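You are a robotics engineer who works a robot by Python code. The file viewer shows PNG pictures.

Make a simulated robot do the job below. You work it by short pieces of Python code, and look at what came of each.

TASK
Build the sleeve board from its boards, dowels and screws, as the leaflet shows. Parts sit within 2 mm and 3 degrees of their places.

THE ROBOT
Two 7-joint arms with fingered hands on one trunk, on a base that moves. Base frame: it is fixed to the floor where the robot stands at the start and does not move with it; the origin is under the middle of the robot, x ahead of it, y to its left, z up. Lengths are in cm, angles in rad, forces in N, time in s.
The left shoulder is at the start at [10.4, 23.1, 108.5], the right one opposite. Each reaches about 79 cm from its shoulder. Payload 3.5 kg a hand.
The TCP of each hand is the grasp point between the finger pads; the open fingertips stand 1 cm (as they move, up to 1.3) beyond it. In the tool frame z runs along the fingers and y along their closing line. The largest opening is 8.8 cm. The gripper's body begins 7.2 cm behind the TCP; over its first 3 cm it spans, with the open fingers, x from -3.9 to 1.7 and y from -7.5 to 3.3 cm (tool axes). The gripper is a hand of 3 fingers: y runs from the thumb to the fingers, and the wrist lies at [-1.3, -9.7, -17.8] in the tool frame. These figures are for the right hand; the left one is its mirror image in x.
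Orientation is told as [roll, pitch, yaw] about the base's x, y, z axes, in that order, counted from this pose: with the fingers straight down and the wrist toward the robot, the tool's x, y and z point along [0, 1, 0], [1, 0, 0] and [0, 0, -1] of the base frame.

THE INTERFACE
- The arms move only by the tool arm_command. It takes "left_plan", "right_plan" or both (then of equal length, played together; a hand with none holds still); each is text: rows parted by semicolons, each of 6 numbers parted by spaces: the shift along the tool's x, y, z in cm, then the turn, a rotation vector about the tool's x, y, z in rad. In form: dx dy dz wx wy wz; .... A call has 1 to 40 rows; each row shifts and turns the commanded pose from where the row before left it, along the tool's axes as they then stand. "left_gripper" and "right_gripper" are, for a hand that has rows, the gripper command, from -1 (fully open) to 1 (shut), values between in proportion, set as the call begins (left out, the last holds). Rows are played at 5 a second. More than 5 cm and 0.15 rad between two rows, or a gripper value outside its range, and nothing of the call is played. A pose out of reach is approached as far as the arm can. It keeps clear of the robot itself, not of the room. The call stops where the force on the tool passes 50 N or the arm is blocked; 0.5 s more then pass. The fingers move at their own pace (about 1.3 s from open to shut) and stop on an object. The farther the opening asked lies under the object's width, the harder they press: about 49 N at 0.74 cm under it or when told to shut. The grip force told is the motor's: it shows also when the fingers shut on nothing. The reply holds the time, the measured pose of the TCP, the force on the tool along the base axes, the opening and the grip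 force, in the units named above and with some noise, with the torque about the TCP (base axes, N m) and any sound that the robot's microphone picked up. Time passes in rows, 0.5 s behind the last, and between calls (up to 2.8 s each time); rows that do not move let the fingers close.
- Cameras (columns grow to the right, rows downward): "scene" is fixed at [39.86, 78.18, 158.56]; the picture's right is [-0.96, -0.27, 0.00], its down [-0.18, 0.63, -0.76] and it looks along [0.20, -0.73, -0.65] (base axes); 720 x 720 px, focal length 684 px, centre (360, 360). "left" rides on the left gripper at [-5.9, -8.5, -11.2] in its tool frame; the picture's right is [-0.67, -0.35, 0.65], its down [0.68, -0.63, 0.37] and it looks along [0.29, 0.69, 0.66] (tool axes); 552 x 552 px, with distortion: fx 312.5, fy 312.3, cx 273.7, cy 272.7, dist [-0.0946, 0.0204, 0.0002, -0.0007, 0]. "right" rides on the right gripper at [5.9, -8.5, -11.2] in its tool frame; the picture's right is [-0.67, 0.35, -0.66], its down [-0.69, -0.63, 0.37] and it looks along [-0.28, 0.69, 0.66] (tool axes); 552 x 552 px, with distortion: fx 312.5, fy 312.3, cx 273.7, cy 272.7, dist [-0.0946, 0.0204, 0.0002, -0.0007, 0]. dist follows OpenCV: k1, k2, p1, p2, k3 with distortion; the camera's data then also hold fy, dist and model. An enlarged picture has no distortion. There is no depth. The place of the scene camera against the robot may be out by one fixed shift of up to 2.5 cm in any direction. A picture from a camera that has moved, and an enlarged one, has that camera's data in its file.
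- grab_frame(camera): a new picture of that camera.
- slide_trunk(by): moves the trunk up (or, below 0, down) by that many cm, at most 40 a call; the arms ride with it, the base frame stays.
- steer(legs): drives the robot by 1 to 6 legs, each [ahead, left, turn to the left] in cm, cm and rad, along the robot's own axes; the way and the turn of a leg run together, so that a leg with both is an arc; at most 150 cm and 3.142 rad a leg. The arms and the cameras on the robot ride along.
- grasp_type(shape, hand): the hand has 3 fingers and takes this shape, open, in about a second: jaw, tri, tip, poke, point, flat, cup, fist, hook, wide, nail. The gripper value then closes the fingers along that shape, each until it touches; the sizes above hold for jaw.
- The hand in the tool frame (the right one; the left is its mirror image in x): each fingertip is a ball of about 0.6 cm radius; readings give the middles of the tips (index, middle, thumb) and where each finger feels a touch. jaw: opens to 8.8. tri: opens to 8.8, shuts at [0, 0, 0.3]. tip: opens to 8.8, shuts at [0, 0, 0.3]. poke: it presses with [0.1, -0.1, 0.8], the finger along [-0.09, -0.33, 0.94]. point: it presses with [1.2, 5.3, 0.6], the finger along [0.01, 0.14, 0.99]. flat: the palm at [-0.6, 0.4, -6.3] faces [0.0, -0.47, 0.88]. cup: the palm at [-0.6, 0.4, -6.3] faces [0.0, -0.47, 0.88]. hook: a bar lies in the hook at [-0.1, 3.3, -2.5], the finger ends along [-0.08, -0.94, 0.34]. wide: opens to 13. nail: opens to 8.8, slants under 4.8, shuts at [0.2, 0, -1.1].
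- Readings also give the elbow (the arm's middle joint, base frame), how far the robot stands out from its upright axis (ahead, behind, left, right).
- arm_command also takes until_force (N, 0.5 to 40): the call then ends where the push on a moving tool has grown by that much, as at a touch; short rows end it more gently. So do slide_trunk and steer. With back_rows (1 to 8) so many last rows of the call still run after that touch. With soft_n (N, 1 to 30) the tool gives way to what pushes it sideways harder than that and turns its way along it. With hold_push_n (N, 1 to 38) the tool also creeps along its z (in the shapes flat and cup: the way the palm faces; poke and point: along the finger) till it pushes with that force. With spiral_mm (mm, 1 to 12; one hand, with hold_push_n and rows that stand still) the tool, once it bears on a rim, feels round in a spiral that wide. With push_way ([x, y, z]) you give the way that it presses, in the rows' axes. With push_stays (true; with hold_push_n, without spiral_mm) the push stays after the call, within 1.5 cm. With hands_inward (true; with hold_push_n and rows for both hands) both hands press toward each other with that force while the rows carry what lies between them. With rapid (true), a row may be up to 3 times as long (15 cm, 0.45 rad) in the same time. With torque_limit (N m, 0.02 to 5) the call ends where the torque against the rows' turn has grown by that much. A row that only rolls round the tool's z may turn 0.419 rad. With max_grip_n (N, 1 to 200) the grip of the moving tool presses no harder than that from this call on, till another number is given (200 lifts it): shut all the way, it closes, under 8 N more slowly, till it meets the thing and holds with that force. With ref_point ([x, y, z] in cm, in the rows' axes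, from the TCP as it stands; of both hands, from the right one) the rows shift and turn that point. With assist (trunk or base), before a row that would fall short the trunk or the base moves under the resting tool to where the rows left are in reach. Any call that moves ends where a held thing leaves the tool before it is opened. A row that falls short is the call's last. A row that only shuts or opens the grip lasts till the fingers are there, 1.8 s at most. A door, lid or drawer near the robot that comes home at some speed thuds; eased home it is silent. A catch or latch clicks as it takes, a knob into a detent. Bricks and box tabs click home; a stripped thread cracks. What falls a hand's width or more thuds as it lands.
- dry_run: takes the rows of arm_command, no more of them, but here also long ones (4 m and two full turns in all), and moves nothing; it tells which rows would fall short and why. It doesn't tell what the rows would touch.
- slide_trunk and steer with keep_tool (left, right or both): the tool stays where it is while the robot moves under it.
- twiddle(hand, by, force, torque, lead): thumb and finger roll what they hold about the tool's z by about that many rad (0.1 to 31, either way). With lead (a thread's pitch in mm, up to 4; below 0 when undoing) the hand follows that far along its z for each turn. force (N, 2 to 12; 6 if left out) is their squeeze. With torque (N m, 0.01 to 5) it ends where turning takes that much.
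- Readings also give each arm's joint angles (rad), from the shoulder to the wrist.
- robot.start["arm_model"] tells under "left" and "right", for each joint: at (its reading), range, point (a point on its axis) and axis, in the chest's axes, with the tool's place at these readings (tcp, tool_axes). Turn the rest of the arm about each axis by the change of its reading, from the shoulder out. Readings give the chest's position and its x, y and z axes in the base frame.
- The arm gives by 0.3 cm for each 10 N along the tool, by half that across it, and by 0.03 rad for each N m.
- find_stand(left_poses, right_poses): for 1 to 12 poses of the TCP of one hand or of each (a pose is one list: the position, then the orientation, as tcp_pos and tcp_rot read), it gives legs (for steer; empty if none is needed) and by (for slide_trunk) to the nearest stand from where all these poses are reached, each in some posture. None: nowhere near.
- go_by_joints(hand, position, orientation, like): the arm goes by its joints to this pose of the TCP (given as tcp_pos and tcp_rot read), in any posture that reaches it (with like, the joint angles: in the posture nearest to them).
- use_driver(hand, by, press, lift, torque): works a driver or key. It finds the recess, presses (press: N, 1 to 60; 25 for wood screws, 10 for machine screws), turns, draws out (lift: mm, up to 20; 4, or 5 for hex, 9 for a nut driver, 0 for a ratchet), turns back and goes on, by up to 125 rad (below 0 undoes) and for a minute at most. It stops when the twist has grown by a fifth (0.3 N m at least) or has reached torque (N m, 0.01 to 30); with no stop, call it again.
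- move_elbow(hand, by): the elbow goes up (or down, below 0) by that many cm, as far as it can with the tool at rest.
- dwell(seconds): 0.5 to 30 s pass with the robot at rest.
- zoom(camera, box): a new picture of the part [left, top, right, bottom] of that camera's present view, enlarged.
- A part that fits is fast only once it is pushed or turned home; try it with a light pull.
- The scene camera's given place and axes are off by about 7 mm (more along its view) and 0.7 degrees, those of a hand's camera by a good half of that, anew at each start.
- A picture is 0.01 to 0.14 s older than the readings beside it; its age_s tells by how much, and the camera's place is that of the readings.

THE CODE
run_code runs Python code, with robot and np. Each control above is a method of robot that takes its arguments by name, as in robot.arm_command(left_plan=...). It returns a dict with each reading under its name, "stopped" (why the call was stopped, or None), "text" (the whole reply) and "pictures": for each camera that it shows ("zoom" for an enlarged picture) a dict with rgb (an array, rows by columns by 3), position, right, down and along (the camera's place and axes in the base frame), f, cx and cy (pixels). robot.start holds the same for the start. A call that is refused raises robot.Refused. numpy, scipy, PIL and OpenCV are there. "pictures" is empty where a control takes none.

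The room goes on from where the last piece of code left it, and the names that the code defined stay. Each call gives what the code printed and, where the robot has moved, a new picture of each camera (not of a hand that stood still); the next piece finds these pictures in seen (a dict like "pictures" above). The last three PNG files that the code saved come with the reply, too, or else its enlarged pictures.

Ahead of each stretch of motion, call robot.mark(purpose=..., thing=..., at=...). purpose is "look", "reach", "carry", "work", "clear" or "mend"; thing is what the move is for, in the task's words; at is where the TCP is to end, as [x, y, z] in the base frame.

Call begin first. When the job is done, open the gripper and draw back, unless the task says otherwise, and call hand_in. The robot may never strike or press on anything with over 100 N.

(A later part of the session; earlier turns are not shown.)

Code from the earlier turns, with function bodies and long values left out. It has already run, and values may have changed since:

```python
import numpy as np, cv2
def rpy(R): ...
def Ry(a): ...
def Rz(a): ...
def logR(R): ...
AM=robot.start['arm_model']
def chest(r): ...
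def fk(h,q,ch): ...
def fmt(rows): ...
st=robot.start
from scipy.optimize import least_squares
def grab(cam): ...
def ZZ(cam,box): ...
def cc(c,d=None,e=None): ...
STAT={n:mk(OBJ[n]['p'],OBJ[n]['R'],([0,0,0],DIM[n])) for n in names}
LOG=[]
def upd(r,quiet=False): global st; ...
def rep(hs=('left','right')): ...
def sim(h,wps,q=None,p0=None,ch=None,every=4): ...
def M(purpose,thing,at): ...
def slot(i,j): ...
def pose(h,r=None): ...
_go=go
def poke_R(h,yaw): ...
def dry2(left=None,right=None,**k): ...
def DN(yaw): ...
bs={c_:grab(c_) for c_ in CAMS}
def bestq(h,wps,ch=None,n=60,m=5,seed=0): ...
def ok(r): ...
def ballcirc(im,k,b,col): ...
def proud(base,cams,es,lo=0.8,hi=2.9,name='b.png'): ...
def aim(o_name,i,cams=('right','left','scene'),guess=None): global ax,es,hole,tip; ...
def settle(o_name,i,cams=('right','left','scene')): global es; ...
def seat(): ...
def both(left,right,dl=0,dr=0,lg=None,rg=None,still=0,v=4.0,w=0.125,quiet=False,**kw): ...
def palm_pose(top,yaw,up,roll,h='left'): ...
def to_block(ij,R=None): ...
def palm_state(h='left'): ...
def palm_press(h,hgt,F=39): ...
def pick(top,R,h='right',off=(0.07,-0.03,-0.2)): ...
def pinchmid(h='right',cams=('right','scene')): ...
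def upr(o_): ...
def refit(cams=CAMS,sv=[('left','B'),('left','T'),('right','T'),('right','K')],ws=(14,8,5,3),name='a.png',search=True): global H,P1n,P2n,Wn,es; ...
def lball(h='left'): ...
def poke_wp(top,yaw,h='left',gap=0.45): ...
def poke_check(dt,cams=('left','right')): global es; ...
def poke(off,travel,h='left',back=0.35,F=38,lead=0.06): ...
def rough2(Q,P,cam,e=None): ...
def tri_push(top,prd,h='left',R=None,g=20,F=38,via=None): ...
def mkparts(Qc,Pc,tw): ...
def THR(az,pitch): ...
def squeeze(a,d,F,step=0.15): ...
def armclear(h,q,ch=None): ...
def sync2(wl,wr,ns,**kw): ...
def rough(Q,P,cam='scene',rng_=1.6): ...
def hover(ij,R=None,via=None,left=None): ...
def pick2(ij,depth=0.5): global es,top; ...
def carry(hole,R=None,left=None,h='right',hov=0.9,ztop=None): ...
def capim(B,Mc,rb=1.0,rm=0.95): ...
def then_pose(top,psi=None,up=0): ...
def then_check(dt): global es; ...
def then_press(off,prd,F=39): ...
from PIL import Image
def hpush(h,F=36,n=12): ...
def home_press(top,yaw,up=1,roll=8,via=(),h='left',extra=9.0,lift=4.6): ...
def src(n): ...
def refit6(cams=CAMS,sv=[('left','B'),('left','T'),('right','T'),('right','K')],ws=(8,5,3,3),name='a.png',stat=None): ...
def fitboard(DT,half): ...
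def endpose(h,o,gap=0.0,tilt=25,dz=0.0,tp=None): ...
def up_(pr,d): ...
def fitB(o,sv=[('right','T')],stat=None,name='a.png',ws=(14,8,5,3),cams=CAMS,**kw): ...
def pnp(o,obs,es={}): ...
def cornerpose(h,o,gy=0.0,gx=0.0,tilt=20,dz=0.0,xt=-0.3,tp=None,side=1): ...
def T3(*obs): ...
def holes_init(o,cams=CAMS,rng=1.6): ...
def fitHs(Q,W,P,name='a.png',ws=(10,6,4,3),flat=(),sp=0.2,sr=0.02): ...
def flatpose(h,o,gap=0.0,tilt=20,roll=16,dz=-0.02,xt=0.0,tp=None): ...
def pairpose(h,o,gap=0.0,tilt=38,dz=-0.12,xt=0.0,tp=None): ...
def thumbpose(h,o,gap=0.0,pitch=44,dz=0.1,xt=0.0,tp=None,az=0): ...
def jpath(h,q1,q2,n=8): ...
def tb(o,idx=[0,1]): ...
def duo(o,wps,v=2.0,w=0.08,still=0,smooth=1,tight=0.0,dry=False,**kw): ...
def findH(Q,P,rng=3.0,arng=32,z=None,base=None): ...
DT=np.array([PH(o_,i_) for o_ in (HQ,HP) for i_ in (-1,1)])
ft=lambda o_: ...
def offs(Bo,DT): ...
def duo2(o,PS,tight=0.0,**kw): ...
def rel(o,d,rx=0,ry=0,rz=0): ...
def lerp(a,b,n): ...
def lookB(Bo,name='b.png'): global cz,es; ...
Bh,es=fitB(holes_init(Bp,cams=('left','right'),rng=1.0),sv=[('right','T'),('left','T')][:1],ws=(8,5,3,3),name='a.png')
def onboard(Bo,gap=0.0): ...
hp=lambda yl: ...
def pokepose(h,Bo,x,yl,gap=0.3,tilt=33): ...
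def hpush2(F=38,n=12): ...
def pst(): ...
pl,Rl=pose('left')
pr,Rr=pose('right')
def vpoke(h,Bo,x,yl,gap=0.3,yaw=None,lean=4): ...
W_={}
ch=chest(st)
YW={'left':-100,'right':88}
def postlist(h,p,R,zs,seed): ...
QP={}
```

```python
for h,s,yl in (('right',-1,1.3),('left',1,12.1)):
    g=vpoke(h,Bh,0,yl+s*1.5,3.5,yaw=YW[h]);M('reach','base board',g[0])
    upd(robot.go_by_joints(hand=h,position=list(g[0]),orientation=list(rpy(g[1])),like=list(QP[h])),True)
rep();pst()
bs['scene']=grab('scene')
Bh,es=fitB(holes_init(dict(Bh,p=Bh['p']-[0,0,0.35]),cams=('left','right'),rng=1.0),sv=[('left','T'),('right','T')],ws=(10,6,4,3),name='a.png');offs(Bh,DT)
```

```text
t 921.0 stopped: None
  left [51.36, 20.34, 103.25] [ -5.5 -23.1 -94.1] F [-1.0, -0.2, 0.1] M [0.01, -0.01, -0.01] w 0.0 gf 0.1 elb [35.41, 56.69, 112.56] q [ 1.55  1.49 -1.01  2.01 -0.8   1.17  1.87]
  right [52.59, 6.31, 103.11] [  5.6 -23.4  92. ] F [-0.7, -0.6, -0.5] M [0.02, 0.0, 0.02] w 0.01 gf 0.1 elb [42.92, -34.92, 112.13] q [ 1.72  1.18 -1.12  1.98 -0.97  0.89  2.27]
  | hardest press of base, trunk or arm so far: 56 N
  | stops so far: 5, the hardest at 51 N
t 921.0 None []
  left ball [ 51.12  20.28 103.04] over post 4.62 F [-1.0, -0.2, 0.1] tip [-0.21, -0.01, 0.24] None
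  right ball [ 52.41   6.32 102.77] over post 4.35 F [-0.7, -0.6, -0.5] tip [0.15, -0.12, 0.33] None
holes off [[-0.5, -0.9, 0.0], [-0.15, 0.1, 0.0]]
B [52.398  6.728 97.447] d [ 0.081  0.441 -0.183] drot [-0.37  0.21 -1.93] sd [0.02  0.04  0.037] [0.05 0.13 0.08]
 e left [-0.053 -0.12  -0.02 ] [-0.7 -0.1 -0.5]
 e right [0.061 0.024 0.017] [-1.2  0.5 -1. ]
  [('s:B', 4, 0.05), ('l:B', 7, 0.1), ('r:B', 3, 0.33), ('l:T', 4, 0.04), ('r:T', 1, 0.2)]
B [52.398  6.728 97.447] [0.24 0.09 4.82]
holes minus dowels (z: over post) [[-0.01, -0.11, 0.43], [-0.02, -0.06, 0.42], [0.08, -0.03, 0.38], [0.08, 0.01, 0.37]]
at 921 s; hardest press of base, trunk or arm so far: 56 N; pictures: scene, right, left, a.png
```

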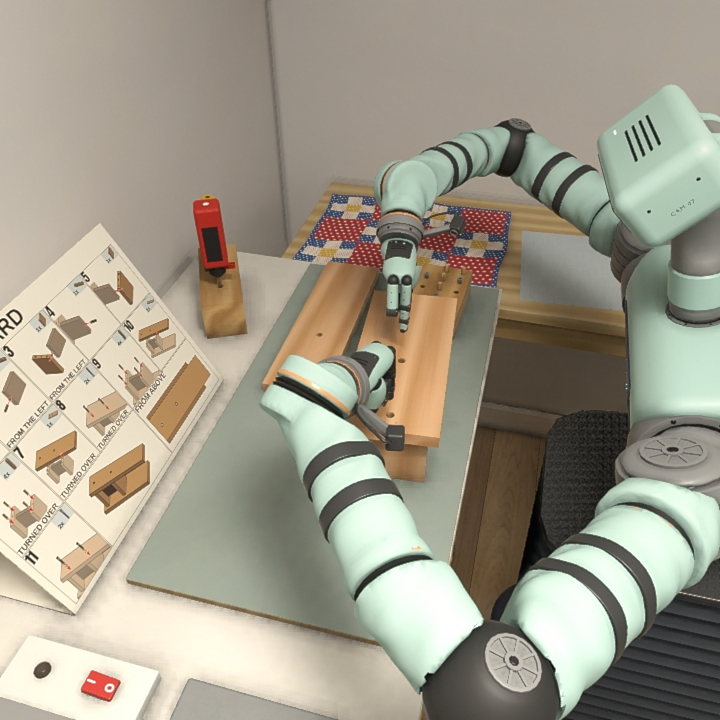

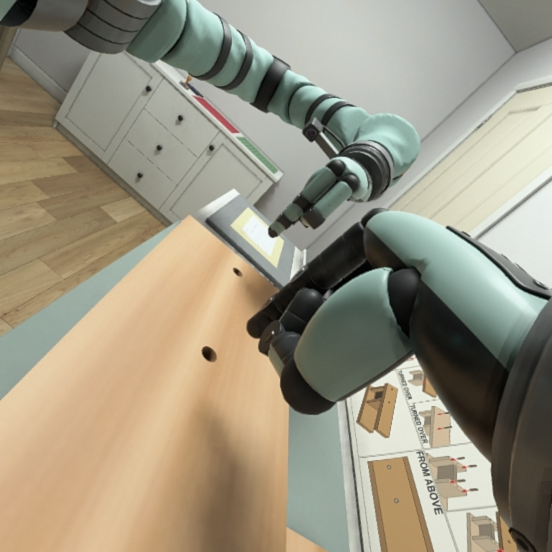

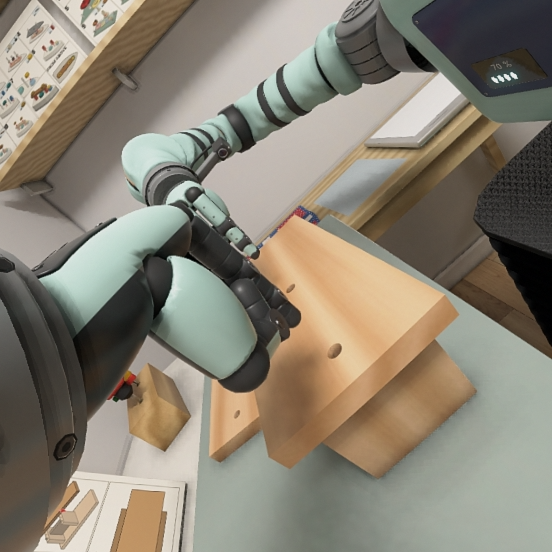

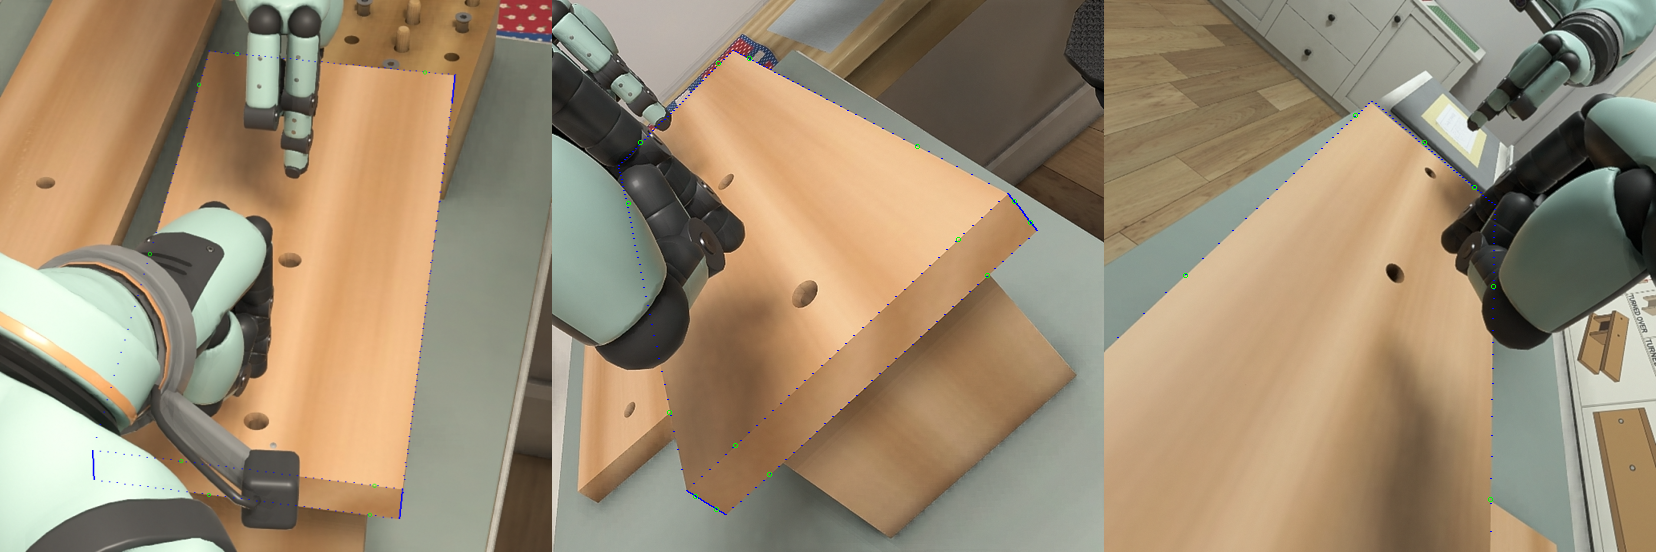

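```python
gl=vpoke('left',Bh,-0.9,12.1,0.25,yaw=YW['left'],lean=2);gr=vpoke('right',Bh,0.9,1.3,0.25,yaw=YW['right'],lean=2)
M('work','base board',gr[0]-[0,0,0.7]);both([up_(gl,[0,0,1]),gl+(0.8,)],[up_(gr,[0,0,1]),gr+(0.8,)],quiet=True);pst()
hpush2(38,10)
Bh,es=fitB(dict(Bh,p=Bh['p']-[0,0,0.25]),sv=[('left','T'),('right','T')],ws=(10,6,4,3),name='a.png');offs(Bh,DT)
```

```text
t 922.9 None []
  left ball [50.39 18.78 99.11] over post 0.69 F [0.6, 0.0, 0.2] tip [-0.21, -0.01, 0.24] None
  right ball [53.12  7.92 99.01] over post 0.59 F [-0.4, 0.1, -1.3] tip [0.15, -0.12, 0.33] None
t 925.4 None []
  left ball [50.29 18.78 98.67] over post 0.25 F [3.9, 4.1, 34.5] tip [-0.21, -0.01, 0.24] [-0.11, 0.27, 0.78]
  right ball [53.02  8.05 98.45] over post 0.02 F [2.9, -5.0, 36.1] tip [0.2, 0.1, 0.33] [0.24, 0.32, 0.79]
B [52.376  6.733 97.226] d [-0.022  0.005  0.029] drot [-0.16 -0.02  0.09] sd [0.021 0.038 0.036] [0.05 0.14 0.09]
 e left [ 0.077 -0.027  0.013] [-1.   0.3 -0.3]
 e right [ 0.058  0.004 -0.015] [-0.1  1.  -0.1]
  [('s:B', 4, 0.14), ('l:B', 6, 0.03), ('r:B', 2, 0.15), ('l:T', 4, 0.07), ('r:T', 1, 0.03)]
B [52.376  6.733 97.226] [0.08 0.08 4.91]
holes minus dowels (z: over post) [[-0.05, -0.11, 0.17], [-0.06, -0.05, 0.16], [0.06, -0.03, 0.16], [0.05, 0.02, 0.15]]
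at 926 s; hardest press of base, trunk or arm so far: 56 N; pictures: scene, right, left, a.png
```

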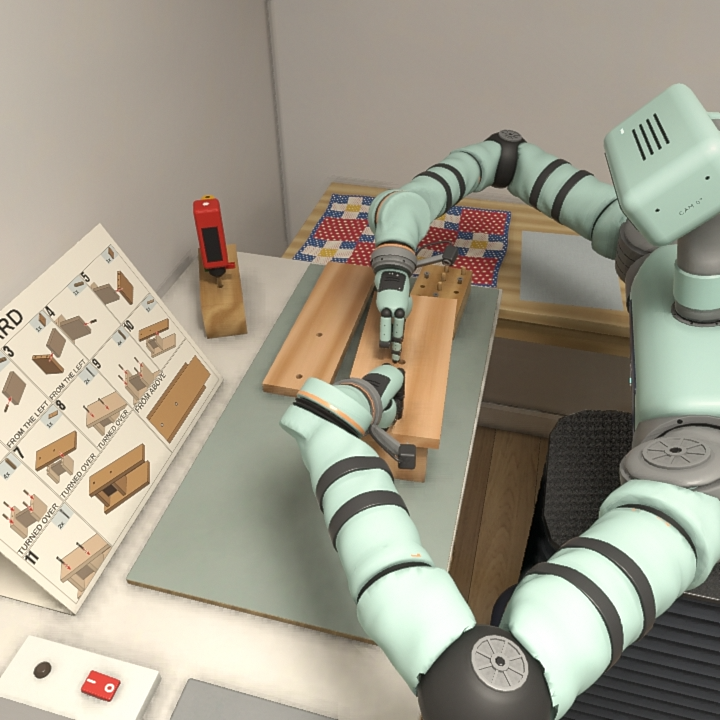

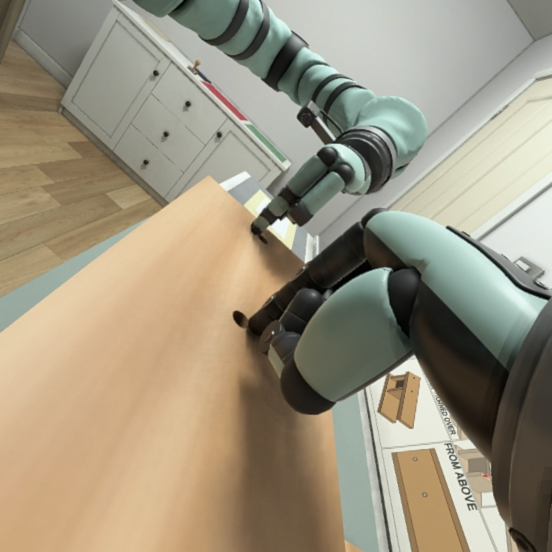

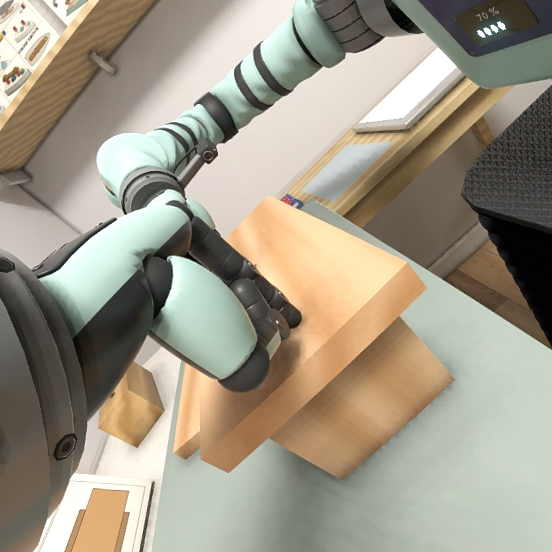

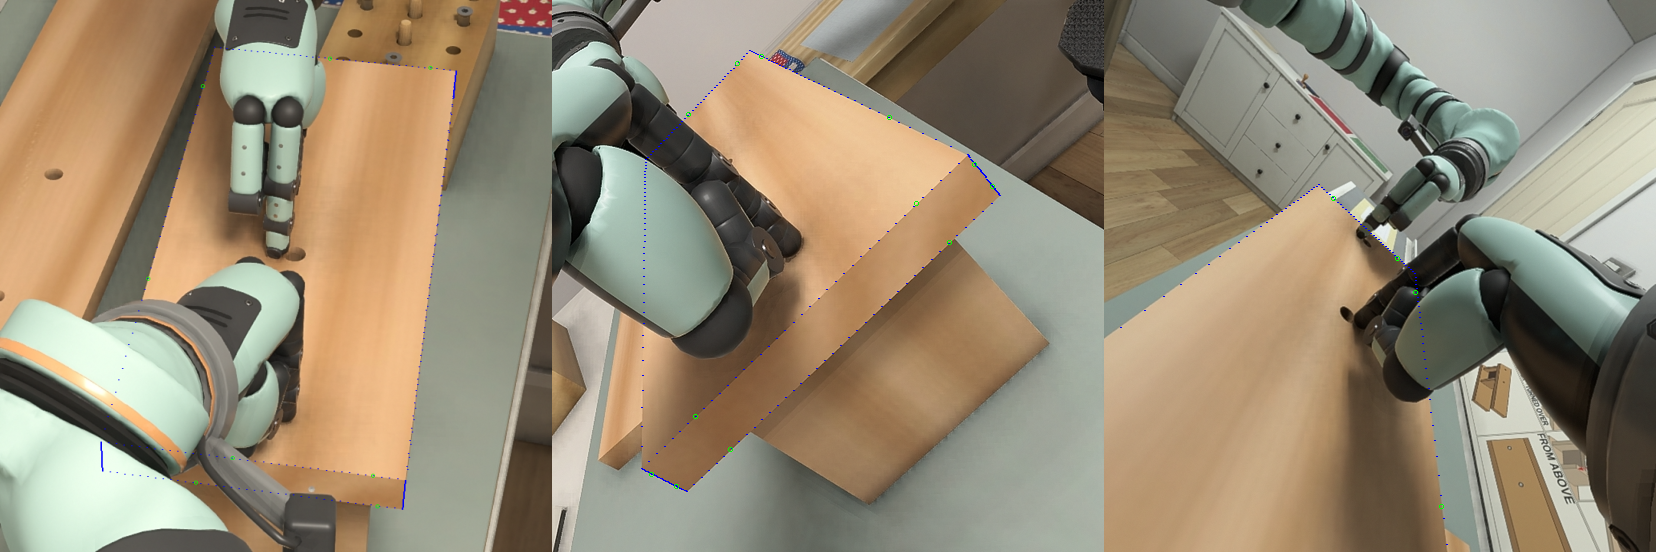

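```python
def side_press(Bo,x,comp=0.1,extra=0.28,yls=None,loaded=True):
    half=Bo['boxes'][0][1][1];yls=yls or (half-2.9,half-13.7);W_={}
    for h,yl in zip(('left','right'),yls):
        p,R=pose(h);off=np.array([0,0,0.036*max(st[h+'_contact_force'][2],0)]);g=vpoke(h,Bo,x,yl,0.35,yaw=YW[h],lean=2)
        W_[h]=[(p+off+[0,0,0.9],R,1.2),up_(g,off+[0,0,0.7]),up_(g,off)+(0.8,)]
    M('work','base board' if half<16 else 'top board',g[0]-[0,0,0.5]);both(W_['left'],W_['right'],quiet=True,v=2.5);pst()
    A={h+'_plan':fmt([np.zeros(6)]*3+[np.r_[pose(h)[1].T@Bo['R'][:,0]*comp/3,0,0,0]]*3+[np.zeros(6)]*3) for h in W_}
    ok(upd(robot.arm_command(**A,hold_push_n=38),True));pst()
    if extra:
        A={h+'_plan':fmt([np.r_[pose(h)[1].T@np.array([0,0,-1.])*np.clip((45-np.linalg.norm(st[h+'_contact_force']))*0.033,0,0.4)/3,0,0,0]]*3) for h in W_}
        ok(upd(robot.arm_command(**A),True));pst()
side_press(Bh,-3.5)
Bh,es=fitB(Bh,sv=[('left','T'),('right','T')],ws=(10,6,4,3),name='a.png');offs(Bh,DT)
```

```text
t 928.9 None []
  left ball [47.92 18.41 98.71] over post 0.29 F [-0.3, -0.5, -0.1] tip [-0.21, -0.01, 0.24] None
  right ball [48.8   7.78 98.64] over post 0.22 F [0.2, -0.1, -0.1] tip [0.23, -0.06, 0.34] None
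t 930.8 None []
  left ball [47.98 18.34 98.31] over post -0.12 F [3.1, 2.3, 37.4] tip [-0.13, 0.1, 0.39] [0.01, 0.36, 0.81]
  right ball [48.75  7.7  98.62] over post 0.20 F [0.1, -0.3, 35.8] tip [0.15, 0.02, 0.15] [0.0, 0.31, 0.87]
t 932.1 None []
  left ball [47.97 18.31 98.29] over post -0.14 F [2.1, 4.6, 41.1] tip [-0.13, 0.1, 0.39] [-0.03, 0.32, 0.82]
  right ball [48.75  7.71 98.59] over post 0.17 F [2.2, -1.5, 38.4] tip [0.15, 0.02, 0.15] [-0.02, 0.32, 0.86]
B [52.372  6.715 97.124] d [-0.004 -0.018 -0.101] drot [ 0.11 -0.39  0.09] sd [0.021 0.043 0.037] [0.06 0.13 0.09]
 e left [-0.003 -0.015 -0.001] [-1.4  0.7 -0.1]
 e right [-0.079 -0.015  0.021] [ 0.5 -0.6  0.7]
  [('s:B', 3, 0.1), ('l:B', 7, 0.06), ('r:B', 2, 0.23), ('l:T', 3, 0.11), ('r:T', 0, None)]
B [52.372  6.715 97.124] [ 0.18 -0.31  4.99]
holes minus dowels (z: over post) [[-0.07, -0.14, 0.07], [-0.08, -0.06, 0.1], [0.06, -0.05, 0.03], [0.05, 0.01, 0.07]]
at 932 s; hardest press of base, trunk or arm so far: 56 N; pictures: scene, right, left, a.png
```

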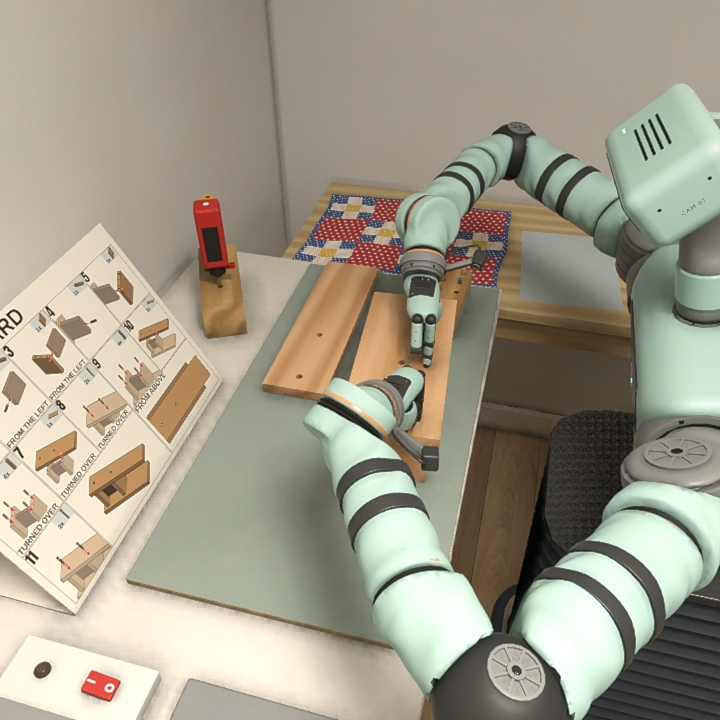

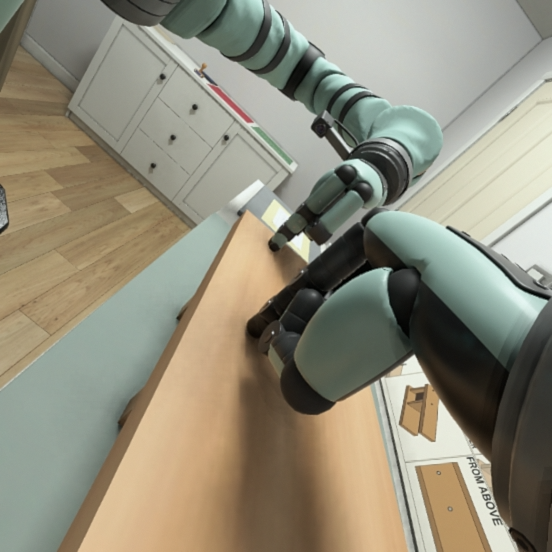

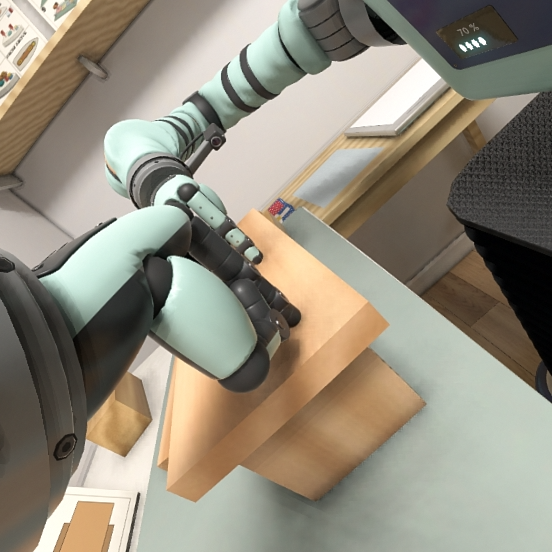

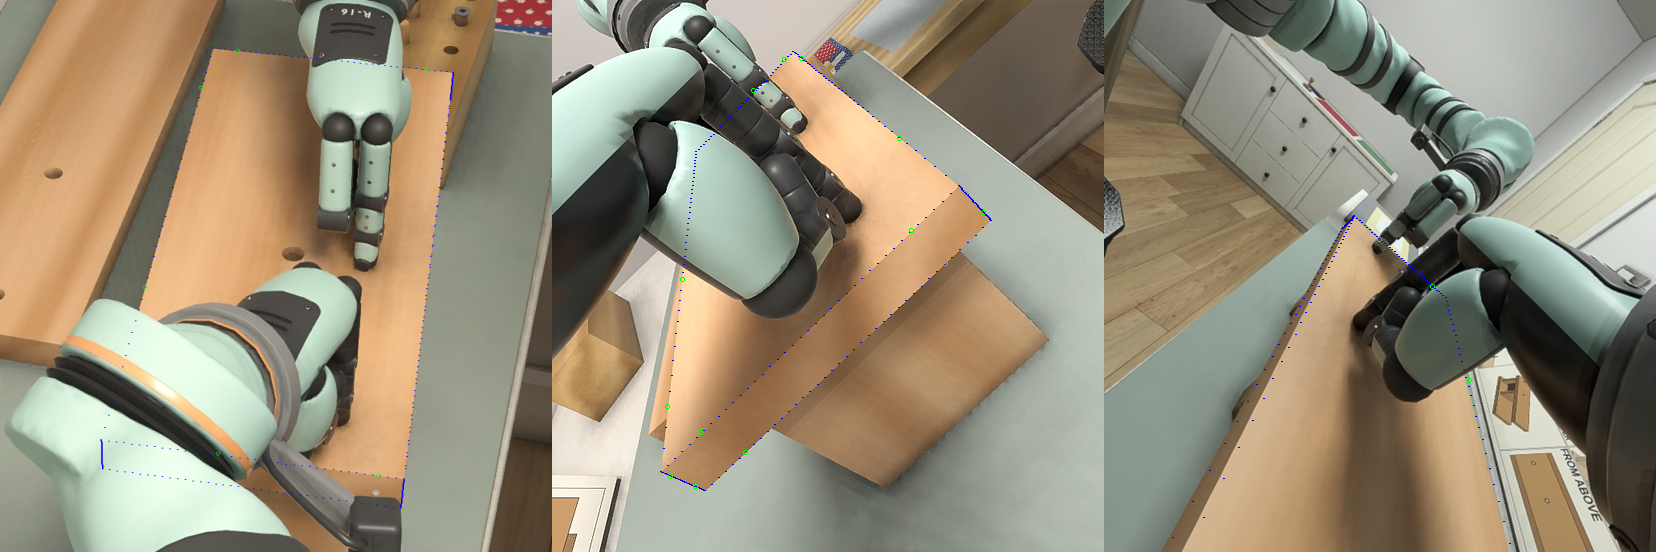

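```python
side_press(Bh,3.5,comp=0.03)
Bh,es=fitB(Bh,sv=[('left','T'),('right','T')],ws=(10,6,4,3),name=None);offs(Bh,DT)
```

```text
t 934.3 None []
  left ball [54.93 19.01 98.97] over post 0.55 F [-0.9, -0.2, 1.3] tip [-0.27, -0.01, 0.25] None
  right ball [55.94  8.42 98.57] over post 0.14 F [-0.4, -0.2, 0.9] tip [0.2, -0.01, 0.29] None
t 936.6 None []
  left ball [55.07 18.98 98.39] over post -0.04 F [1.5, 3.4, 35.6] tip [-0.05, -0.01, 0.2] [-0.06, 0.29, 0.77]
  right ball [55.9   8.46 98.48] over post 0.05 F [5.8, -2.0, 37.0] tip [0.23, 0.1, 0.25] [0.02, 0.38, 0.92]
t 937.7 None []
  left ball [54.92 18.99 98.37] over post -0.06 F [3.0, 5.4, 40.0] tip [-0.08, 0.21, 0.32] [0.02, 0.46, 0.96]
  right ball [55.94  8.52 98.48] over post 0.06 F [5.5, 0.7, 43.8] tip [0.2, -0.1, 0.28] [0.12, 0.15, 0.8]
B [52.393  6.685 97.065] d [ 0.021 -0.03  -0.059] drot [ 0.02  0.55 -0.07] sd [0.049 0.041 0.038] [0.05 0.14 0.13]
 e left [ 0.114  0.038 -0.021] [ 0.5 -0.   0.4]
 e right [ 0.144 -0.025 -0.003] [ 0.4  1.4 -0.1]
  [('s:B', 3, 0.07), ('l:B', 6, 0.05), ('r:B', 2, 0.09), ('l:T', 3, 0.07), ('r:T', 1, 0.04)]
B [52.393  6.685 97.065] [0.22 0.24 4.92]
holes minus dowels (z: over post) [[-0.04, -0.16, 0.05], [-0.05, -0.09, 0.03], [0.07, -0.08, 0.01], [0.07, -0.02, -0.02]]
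at 938 s; hardest press of base, trunk or arm so far: 56 N; pictures: scene, right, left, 2904_zoom.png, 2905_zoom.png, 2906_zoom.png
```

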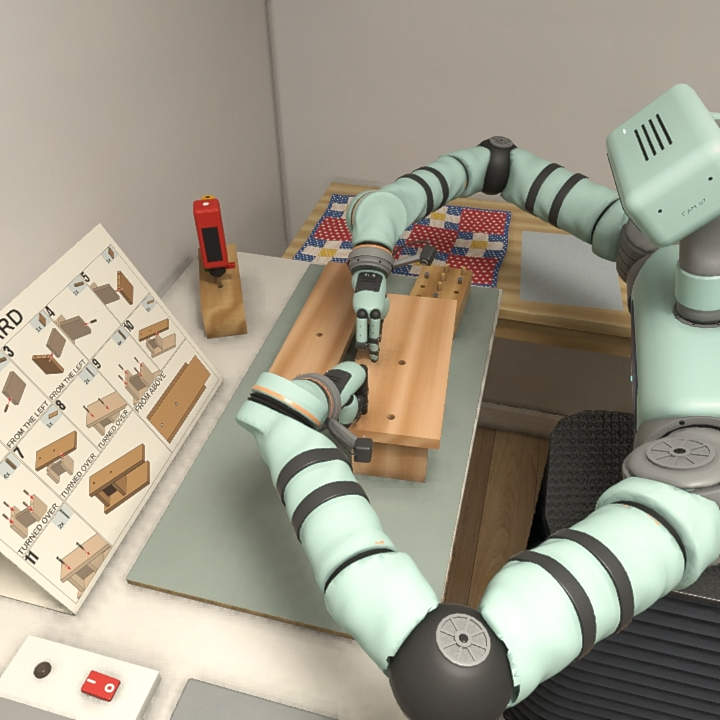

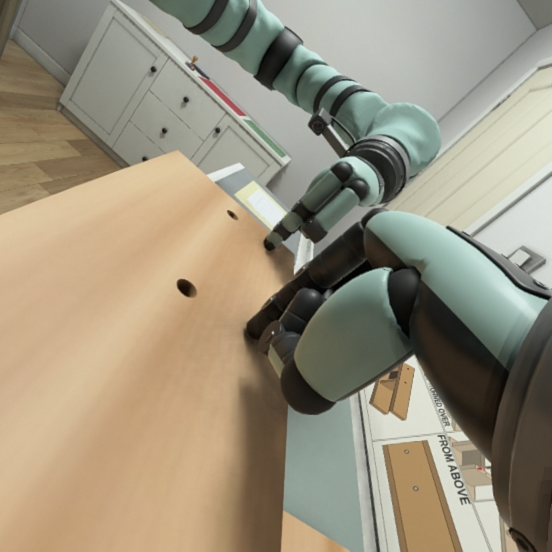

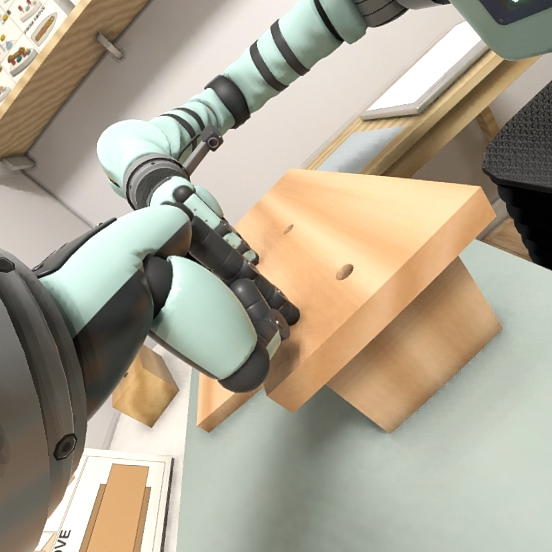

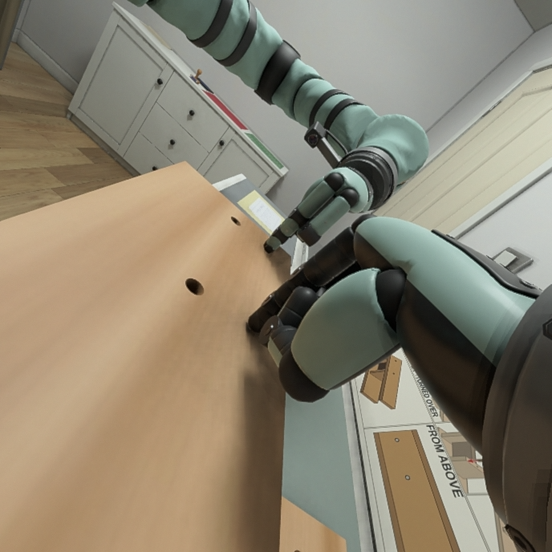

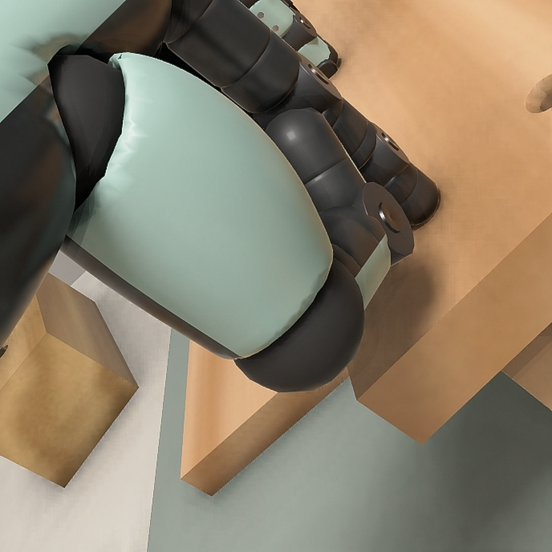

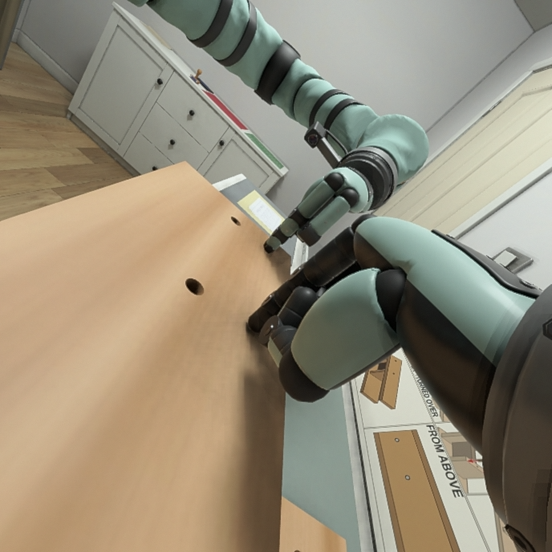

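```python
z1=ZZ('scene',[150,185,290,325]);z2=ZZ('scene',[180,225,260,305])
Image.fromarray(np.hstack([z1['rgb'],z2['rgb']])).save('a.png')
print({k_:(v_['p'],v_['boxes']) for k_,v_ in STAT.items()})
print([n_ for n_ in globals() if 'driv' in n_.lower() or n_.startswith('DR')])
print(st['left joints allow a turn about the tool\'s z of'],st['trunk travel left (down, up)'],st['stands out'])
```

```text
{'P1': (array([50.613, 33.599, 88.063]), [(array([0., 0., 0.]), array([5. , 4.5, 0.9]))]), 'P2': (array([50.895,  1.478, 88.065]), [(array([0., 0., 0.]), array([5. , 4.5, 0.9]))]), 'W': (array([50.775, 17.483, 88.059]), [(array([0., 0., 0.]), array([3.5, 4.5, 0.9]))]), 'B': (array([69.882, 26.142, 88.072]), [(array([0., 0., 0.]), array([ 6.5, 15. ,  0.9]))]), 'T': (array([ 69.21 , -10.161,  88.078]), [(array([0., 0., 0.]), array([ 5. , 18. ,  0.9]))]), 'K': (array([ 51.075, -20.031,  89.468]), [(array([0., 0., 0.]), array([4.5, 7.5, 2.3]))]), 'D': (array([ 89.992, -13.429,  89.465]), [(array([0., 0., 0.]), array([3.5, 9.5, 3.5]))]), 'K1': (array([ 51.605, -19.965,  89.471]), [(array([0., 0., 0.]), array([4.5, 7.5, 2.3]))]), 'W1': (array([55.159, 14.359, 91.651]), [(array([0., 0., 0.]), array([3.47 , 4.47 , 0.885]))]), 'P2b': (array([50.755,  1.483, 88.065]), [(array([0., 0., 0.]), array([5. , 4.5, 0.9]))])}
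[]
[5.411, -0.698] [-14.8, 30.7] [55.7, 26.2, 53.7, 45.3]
at 938 s; hardest press of base, trunk or arm so far: 56 N; pictures: a.png
```

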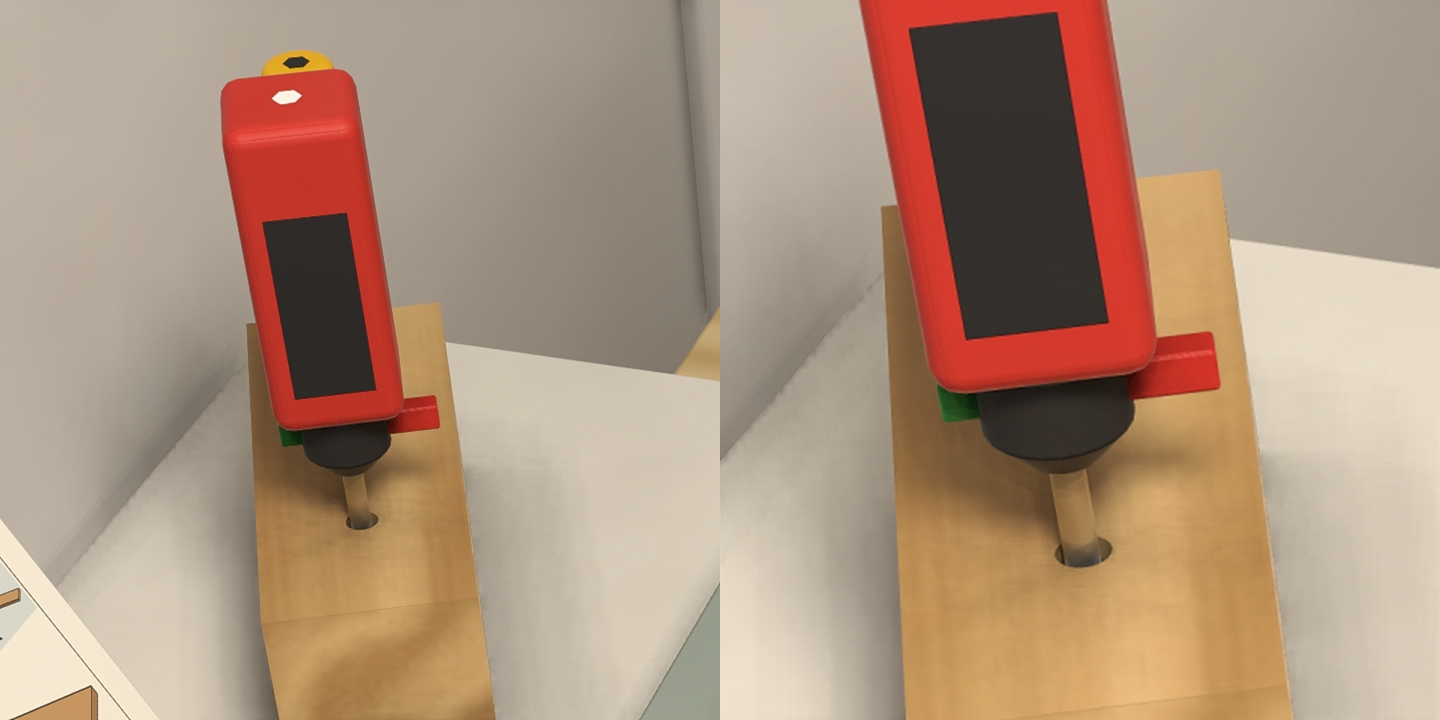

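```python
def P6(p,R): return [float(v_) for v_ in np.r_[p,rpy(R)]]
for yw in (27,117,-63):
    R=DN(yw);ps=[P6([88.4,-9.75,104.5],R),P6([88.4,-9.75,112],R)]
    print(yw,robot.find_stand(right_poses=ps))
R=DN(27);print(robot.find_stand(right_poses=[P6([88.4,-9.75,104.5],R),P6([88.4,-9.75,112],R),P6([52,-18,108],R),P6([51.4,18.7,120],R),P6([51.4,18.7,113],R)]))
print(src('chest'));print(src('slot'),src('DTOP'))
print([(l_['robot x, y, heading'],l_['stands out']) for l_ in LOG if 'stands out' in l_][::25])
```

```text
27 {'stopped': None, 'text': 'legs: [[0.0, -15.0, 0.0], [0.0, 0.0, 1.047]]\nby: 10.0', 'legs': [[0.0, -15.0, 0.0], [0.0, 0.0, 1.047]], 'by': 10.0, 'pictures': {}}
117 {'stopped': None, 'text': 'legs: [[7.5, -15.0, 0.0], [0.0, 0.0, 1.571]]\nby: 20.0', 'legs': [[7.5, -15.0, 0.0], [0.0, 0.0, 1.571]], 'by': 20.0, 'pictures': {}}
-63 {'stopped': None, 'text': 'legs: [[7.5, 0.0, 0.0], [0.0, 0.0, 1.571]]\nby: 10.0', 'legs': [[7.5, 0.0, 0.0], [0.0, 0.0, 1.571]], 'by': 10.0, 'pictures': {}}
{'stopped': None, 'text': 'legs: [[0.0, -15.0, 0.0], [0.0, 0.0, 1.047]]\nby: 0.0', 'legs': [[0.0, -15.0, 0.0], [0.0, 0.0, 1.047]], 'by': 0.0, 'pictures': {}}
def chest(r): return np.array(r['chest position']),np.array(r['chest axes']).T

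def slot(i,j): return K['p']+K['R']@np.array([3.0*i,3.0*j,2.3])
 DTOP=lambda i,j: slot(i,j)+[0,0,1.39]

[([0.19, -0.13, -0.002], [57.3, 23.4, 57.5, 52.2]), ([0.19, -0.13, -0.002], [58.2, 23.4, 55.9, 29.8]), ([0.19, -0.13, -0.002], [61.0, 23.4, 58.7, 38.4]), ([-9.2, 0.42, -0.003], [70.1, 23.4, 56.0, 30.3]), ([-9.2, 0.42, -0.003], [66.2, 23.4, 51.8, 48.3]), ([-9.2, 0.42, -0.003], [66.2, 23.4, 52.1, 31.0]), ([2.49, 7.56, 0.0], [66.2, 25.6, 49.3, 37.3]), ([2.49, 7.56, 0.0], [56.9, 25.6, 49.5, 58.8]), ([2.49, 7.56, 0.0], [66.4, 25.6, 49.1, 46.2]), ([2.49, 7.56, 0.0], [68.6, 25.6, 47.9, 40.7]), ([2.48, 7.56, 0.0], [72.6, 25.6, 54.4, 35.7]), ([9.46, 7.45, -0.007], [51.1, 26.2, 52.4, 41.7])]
at 938 s; hardest press of base, trunk or arm so far: 56 N; pictures: scene
```

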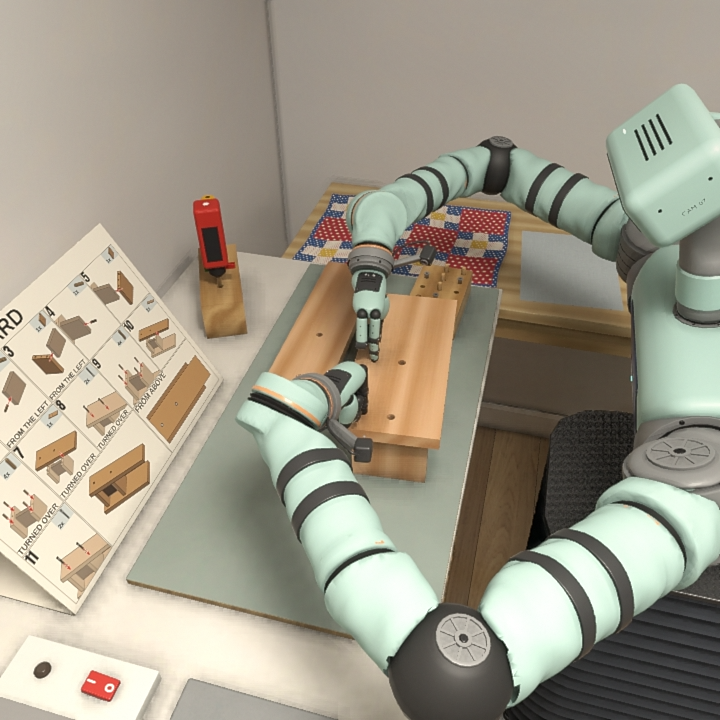

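```python
ch=chest(st);q=np.array(st['right_joint angles']);P_,R_,pts,_=fk('right',q,ch);print(np.round(pts,1));print('upper',np.linalg.norm(pts[3]-pts[1]),'fore',np.linalg.norm(pts[5]-pts[3]))
q0=q.copy();q0[3]=0.05;pts0=fk('right',q0,ch)[2];print('max',np.linalg.norm(pts0[5]-pts0[1]))
z1=ZZ('scene',[420,420,720,720]);Image.fromarray(z1['rgb']).save('a.png')
k=cc(z1)
```

```text
[[ 17.   -9.8 105.8]
 [ 19.4 -15.9 107.4]
 [ 26.6 -21.3 108.2]
 [ 45.  -31.8 110.4]
 [ 51.4 -24.6 111. ]
 [ 59.3  -6.9 111.8]
 [ 58.7  -2.2 109. ]]
upper 30.254962518974363 fore 28.734587904558392
max 58.82997027096727
at 938 s; hardest press of base, trunk or arm so far: 56 N; pictures: a.png
```

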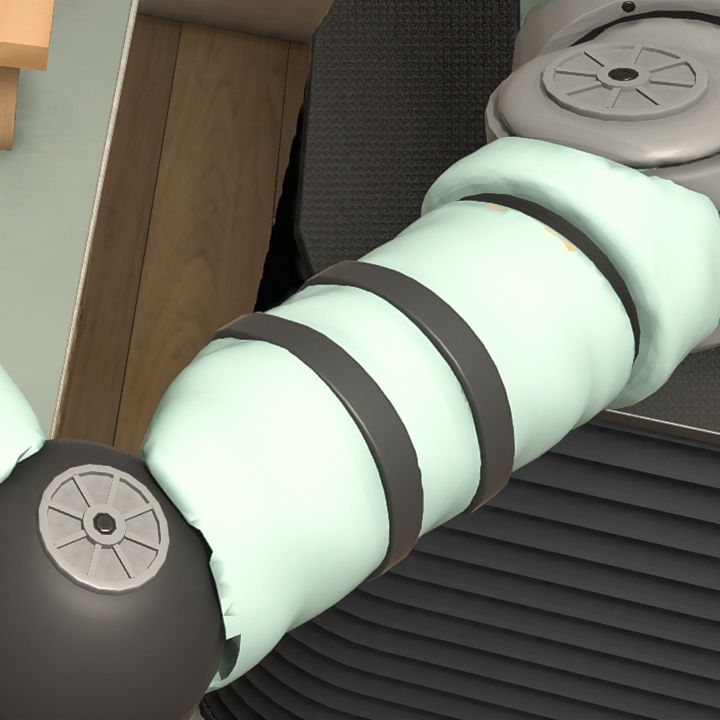

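```python
def chest_after(dx,dy,deg):
    c0,A=chest(st);b=np.r_[st['robot x, y, heading'][:2],0];return (b+[dx,dy,0]+Rz(deg)@(c0-b),Rz(deg)@A)
chD=chest_after(3.2,0,16);DR=np.array([88.4,-9.75,104.5])
Qh=Bh['p']+Bh['R']@np.array([0,12.1,0.9]);Ph=Bh['p']+Bh['R']@np.array([0,1.3,0.9]);print(Qh,Ph,[slot(*ij).round(1) for ij in ((1,2),(0,1),(-1,-1),(1,-1))])
wp=[(DR+[-4,-1,8],DN(27)),(DR,DN(27)),(DR+[0,0,6],DN(27)),(np.array([54.5,-14,113]),DN(45)),(np.array([54.5,-14,108]),DN(45)),(Ph+[0,-8,23],DN(60)),(Ph+[0,0,22],DN(60)),(Ph+[0,0,15],DN(60)),(Qh+[0,0,22],DN(70)),(Qh+[0,0,15],DN(70))]
print(st['right_joint angles']);bq=bestq('right',wp,ch=chD,m=10)
p,R=pose('right');q=sim('right',[(p+[0,0,5],R),(np.array([68,-20,118]),DN(30))],every=5)
gL=vpoke('left',Bh,4.3,6.7,1.0,yaw=-135,lean=2);print('left');sim('left',[(pose('left')[0]+[0,0,3],pose('left')[1]),gL],every=5)
for z_ in (110,116): postlist('left',*gL,(z_,),np.array(st['left_joint angles']))
ch0=ch;ch=chD;postlist('left',*gL,(108,114),np.array(st['left_joint angles']));ch=ch0
```

```text
[51.358 18.737 98.014] [52.285  7.977 97.97 ] [array([ 54.9, -14.1,  91.8]), array([ 51.8, -17. ,  91.8]), array([ 48.5, -22.8,  91.8]), array([ 54.5, -23.1,  91.8])]
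[1.688, 1.019, -1.201, 1.796, -1.028, 0.915, 2.178]
  marg 0.13 [ 2.05  1.35 -1.39  1.12  2.23 -1.53  0.51] -> [ 2.23  1.04 -1.15  1.97  2.27 -1.45  1.04] elbmin 115 sing 1.34
  marg 0.13 [ 2.19  1.36 -1.63  1.12  2.31 -1.43  0.45] -> [ 2.42  1.09 -1.4   1.98  2.32 -1.25  0.91] elbmin 113 sing 1.25
  marg 0.07 [ 2.36  1.34 -1.92  1.12  2.43 -1.32  0.36] -> [ 2.68  1.09 -1.72  1.98  2.42 -1.03  0.73] elbmin 111 sing 1.03
  marg 0.03 [ 1.78  1.27 -0.85  1.11 -2.2   1.78  2.66] -> [ 1.77  0.62 -0.45  1.95 -2.54  2.34  2.96] elbmin 110 sing 1.20
  marg 0.03 [ 1.65  1.17 -0.54  1.1  -2.5   1.97  2.54] -> [ 1.77  0.62 -0.45  1.95 -2.54  2.34  2.96] elbmin 104 sing 1.79
  marg 0.03 [ 1.59  1.05 -0.27  1.1  -2.83  2.16  2.38] -> [ 1.76  0.61 -0.44  1.95 -2.56  2.36  2.94] elbmin 101 sing 1.96
  marg 0.03 [ 1.56  0.87  0.05  1.09  1.65 -2.42  0.79] -> [ 1.84  0.75 -0.59  1.96  2.27 -2.08  1.39] elbmin 103 sing 2.08
  marg 0.03 [ 1.62  0.65  0.42  1.1   1.39 -2.67  0.77] -> [ 1.84  0.75 -0.59  1.96  2.27 -2.08  1.39] elbmin 103 sing 2.08
0 [ 56.1   8.5 102.8] q [ 1.76  1.02 -1.18  1.76 -1.01  0.98  2.19] elb [ 45. -31. 112.] wr [ 60.  -7. 116.] err 0.000
5 [ 61.9  -5.4 110.7] q [ 2.02  1.34 -1.31  1.69 -1.2   1.18  2.55] elb [ 38. -37. 119.] wr [ 59. -18. 126.] err 0.000
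10 [ 68. -20. 118.] q [ 2.3   1.35 -1.53  1.29 -1.6   1.59  2.64] elb [ 36. -36. 123.] wr [ 60. -26. 136.] err 0.000
left
0 [ 55.1  19.  101.5] q [ 1.57  1.32 -1.07  1.8  -0.92  1.27  1.81] elb [ 39.  54. 111.] wr [ 60.  34. 114.] err 0.000
5 [56.3 13.7 99.7] q [ 1.73  0.88 -1.21  1.34 -1.1   1.9   1.17] elb [ 47.  43. 110.] wr [ 68.  24. 113.] err 0.000
    [ 1.72  0.88 -1.21  1.34 -1.1   1.9   1.17] elb [ 47.  43. 110.] err 0.00
    [ 1.98  0.91 -1.65  1.34 -0.75  1.78  1.  ] elb [ 46.  42. 116.] err 0.00
    [ 1.78  0.43 -1.08  1.07 -1.36  2.11  1.07] elb [ 45.  40. 108.] err 0.00
    [ 2.    0.5  -1.53  1.07 -0.89  1.95  0.93] elb [ 45.  40. 114.] err 0.00
at 938 s; hardest press of base, trunk or arm so far: 56 N; pictures: none, as the robot has not moved
```

```python
for yb_,yh_ in ((75,100),(90,115)):
    wp=[(DR+[-4,-1,8],DN(27)),(DR,DN(27)),(DR+[0,0,6],DN(27)),(np.array([54.5,-14,113]),DN(yb_)),(np.array([54.5,-14,108]),DN(yb_)),(Ph+[0,-8,23],DN(yh_)),(Ph+[0,0,22],DN(yh_)),(Ph+[0,0,15],DN(yh_)),(Qh+[0,0,22],DN(yh_+10)),(Qh+[0,0,15],DN(yh_+10))]
    print(yb_,yh_);sim('right',wp,q=q,ch=chD,every=5)
```

```text
75 100
0 [ 79.   -5.3 116.3] q [ 2.26  1.37 -1.55  1.26 -1.63  1.54  2.68] elb [ 50. -27. 123.] wr [ 72. -12. 134.] err 0.000
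5 [ 88.4  -9.8 106.4] q [ 2.02  1.26 -1.58  1.   -1.61  1.3   2.76] elb [ 54. -25. 118.] wr [ 80. -15. 124.] err 0.000
10 [ 73.1 -11.7 111.6] q [ 2.17  1.68 -1.52  1.59 -1.52  1.48  2.55] elb [ 45. -35. 120.] wr [ 68. -20. 129.] err 0.000
15 [ 54.5 -14.  112.3] q [ 2.29  2.1  -1.41  2.07 -1.3   1.75  2.19] elb [ 35. -41. 116.] wr [ 53. -24. 130.] err 0.000
20 [ 52.8  -3.  118.2] q [ 2.39  1.7  -1.36  1.93 -1.14  1.74  2.19] elb [ 43. -35. 122.] wr [ 55. -13. 136.] err 0.000
25 [ 52.3   8.3 113.2] q [ 2.3   1.4  -1.36  2.   -1.11  1.37  2.42] elb [ 49. -28. 123.] wr [ 55.  -1. 131.] err 0.000
30 [ 51.4  18.7 113. ] q [ 2.3   1.04 -1.36  1.77 -1.11  1.32  2.37] elb [ 53. -18. 125.] wr [ 56.  10. 131.] err 0.000
90 115
0 [ 79.   -5.3 116.3] q [ 2.26  1.37 -1.55  1.26 -1.63  1.54  2.68] elb [ 50. -27. 123.] wr [ 72. -12. 134.] err 0.000
5 [ 88.4  -9.8 106.6] q [ 2.03  1.25 -1.58  0.99 -1.61  1.3   2.75] elb [ 54. -25. 118.] wr [ 80. -15. 124.] err 0.000
10 [ 73.2 -11.7 111.6] q [ 2.15  1.67 -1.5   1.54 -1.45  1.51  2.38] elb [ 46. -34. 119.] wr [ 69. -20. 129.] err 0.000
15 [ 54.5 -14.  112.8] q [ 2.25  2.03 -1.4   1.98 -1.23  1.86  1.88] elb [ 37. -40. 117.] wr [ 56. -24. 131.] err 0.000
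20 [ 52.8  -3.2 118. ] q [ 2.34  1.65 -1.35  1.86 -1.09  1.85  1.88] elb [ 45. -34. 122.] wr [ 57. -12. 136.] err 0.000
25 [ 52.3   8.2 113.1] q [ 2.25  1.35 -1.35  1.91 -1.03  1.5   2.08] elb [ 50. -27. 123.] wr [ 58.  -0. 131.] err 0.000
30 [ 51.4  18.7 113. ] q [ 2.27  0.98 -1.35  1.66 -1.04  1.47  2.02] elb [ 54. -16. 124.] wr [ 58.  12. 131.] err 0.000
at 938 s; hardest press of base, trunk or arm so far: 56 N; pictures: none, as the robot has not moved
```

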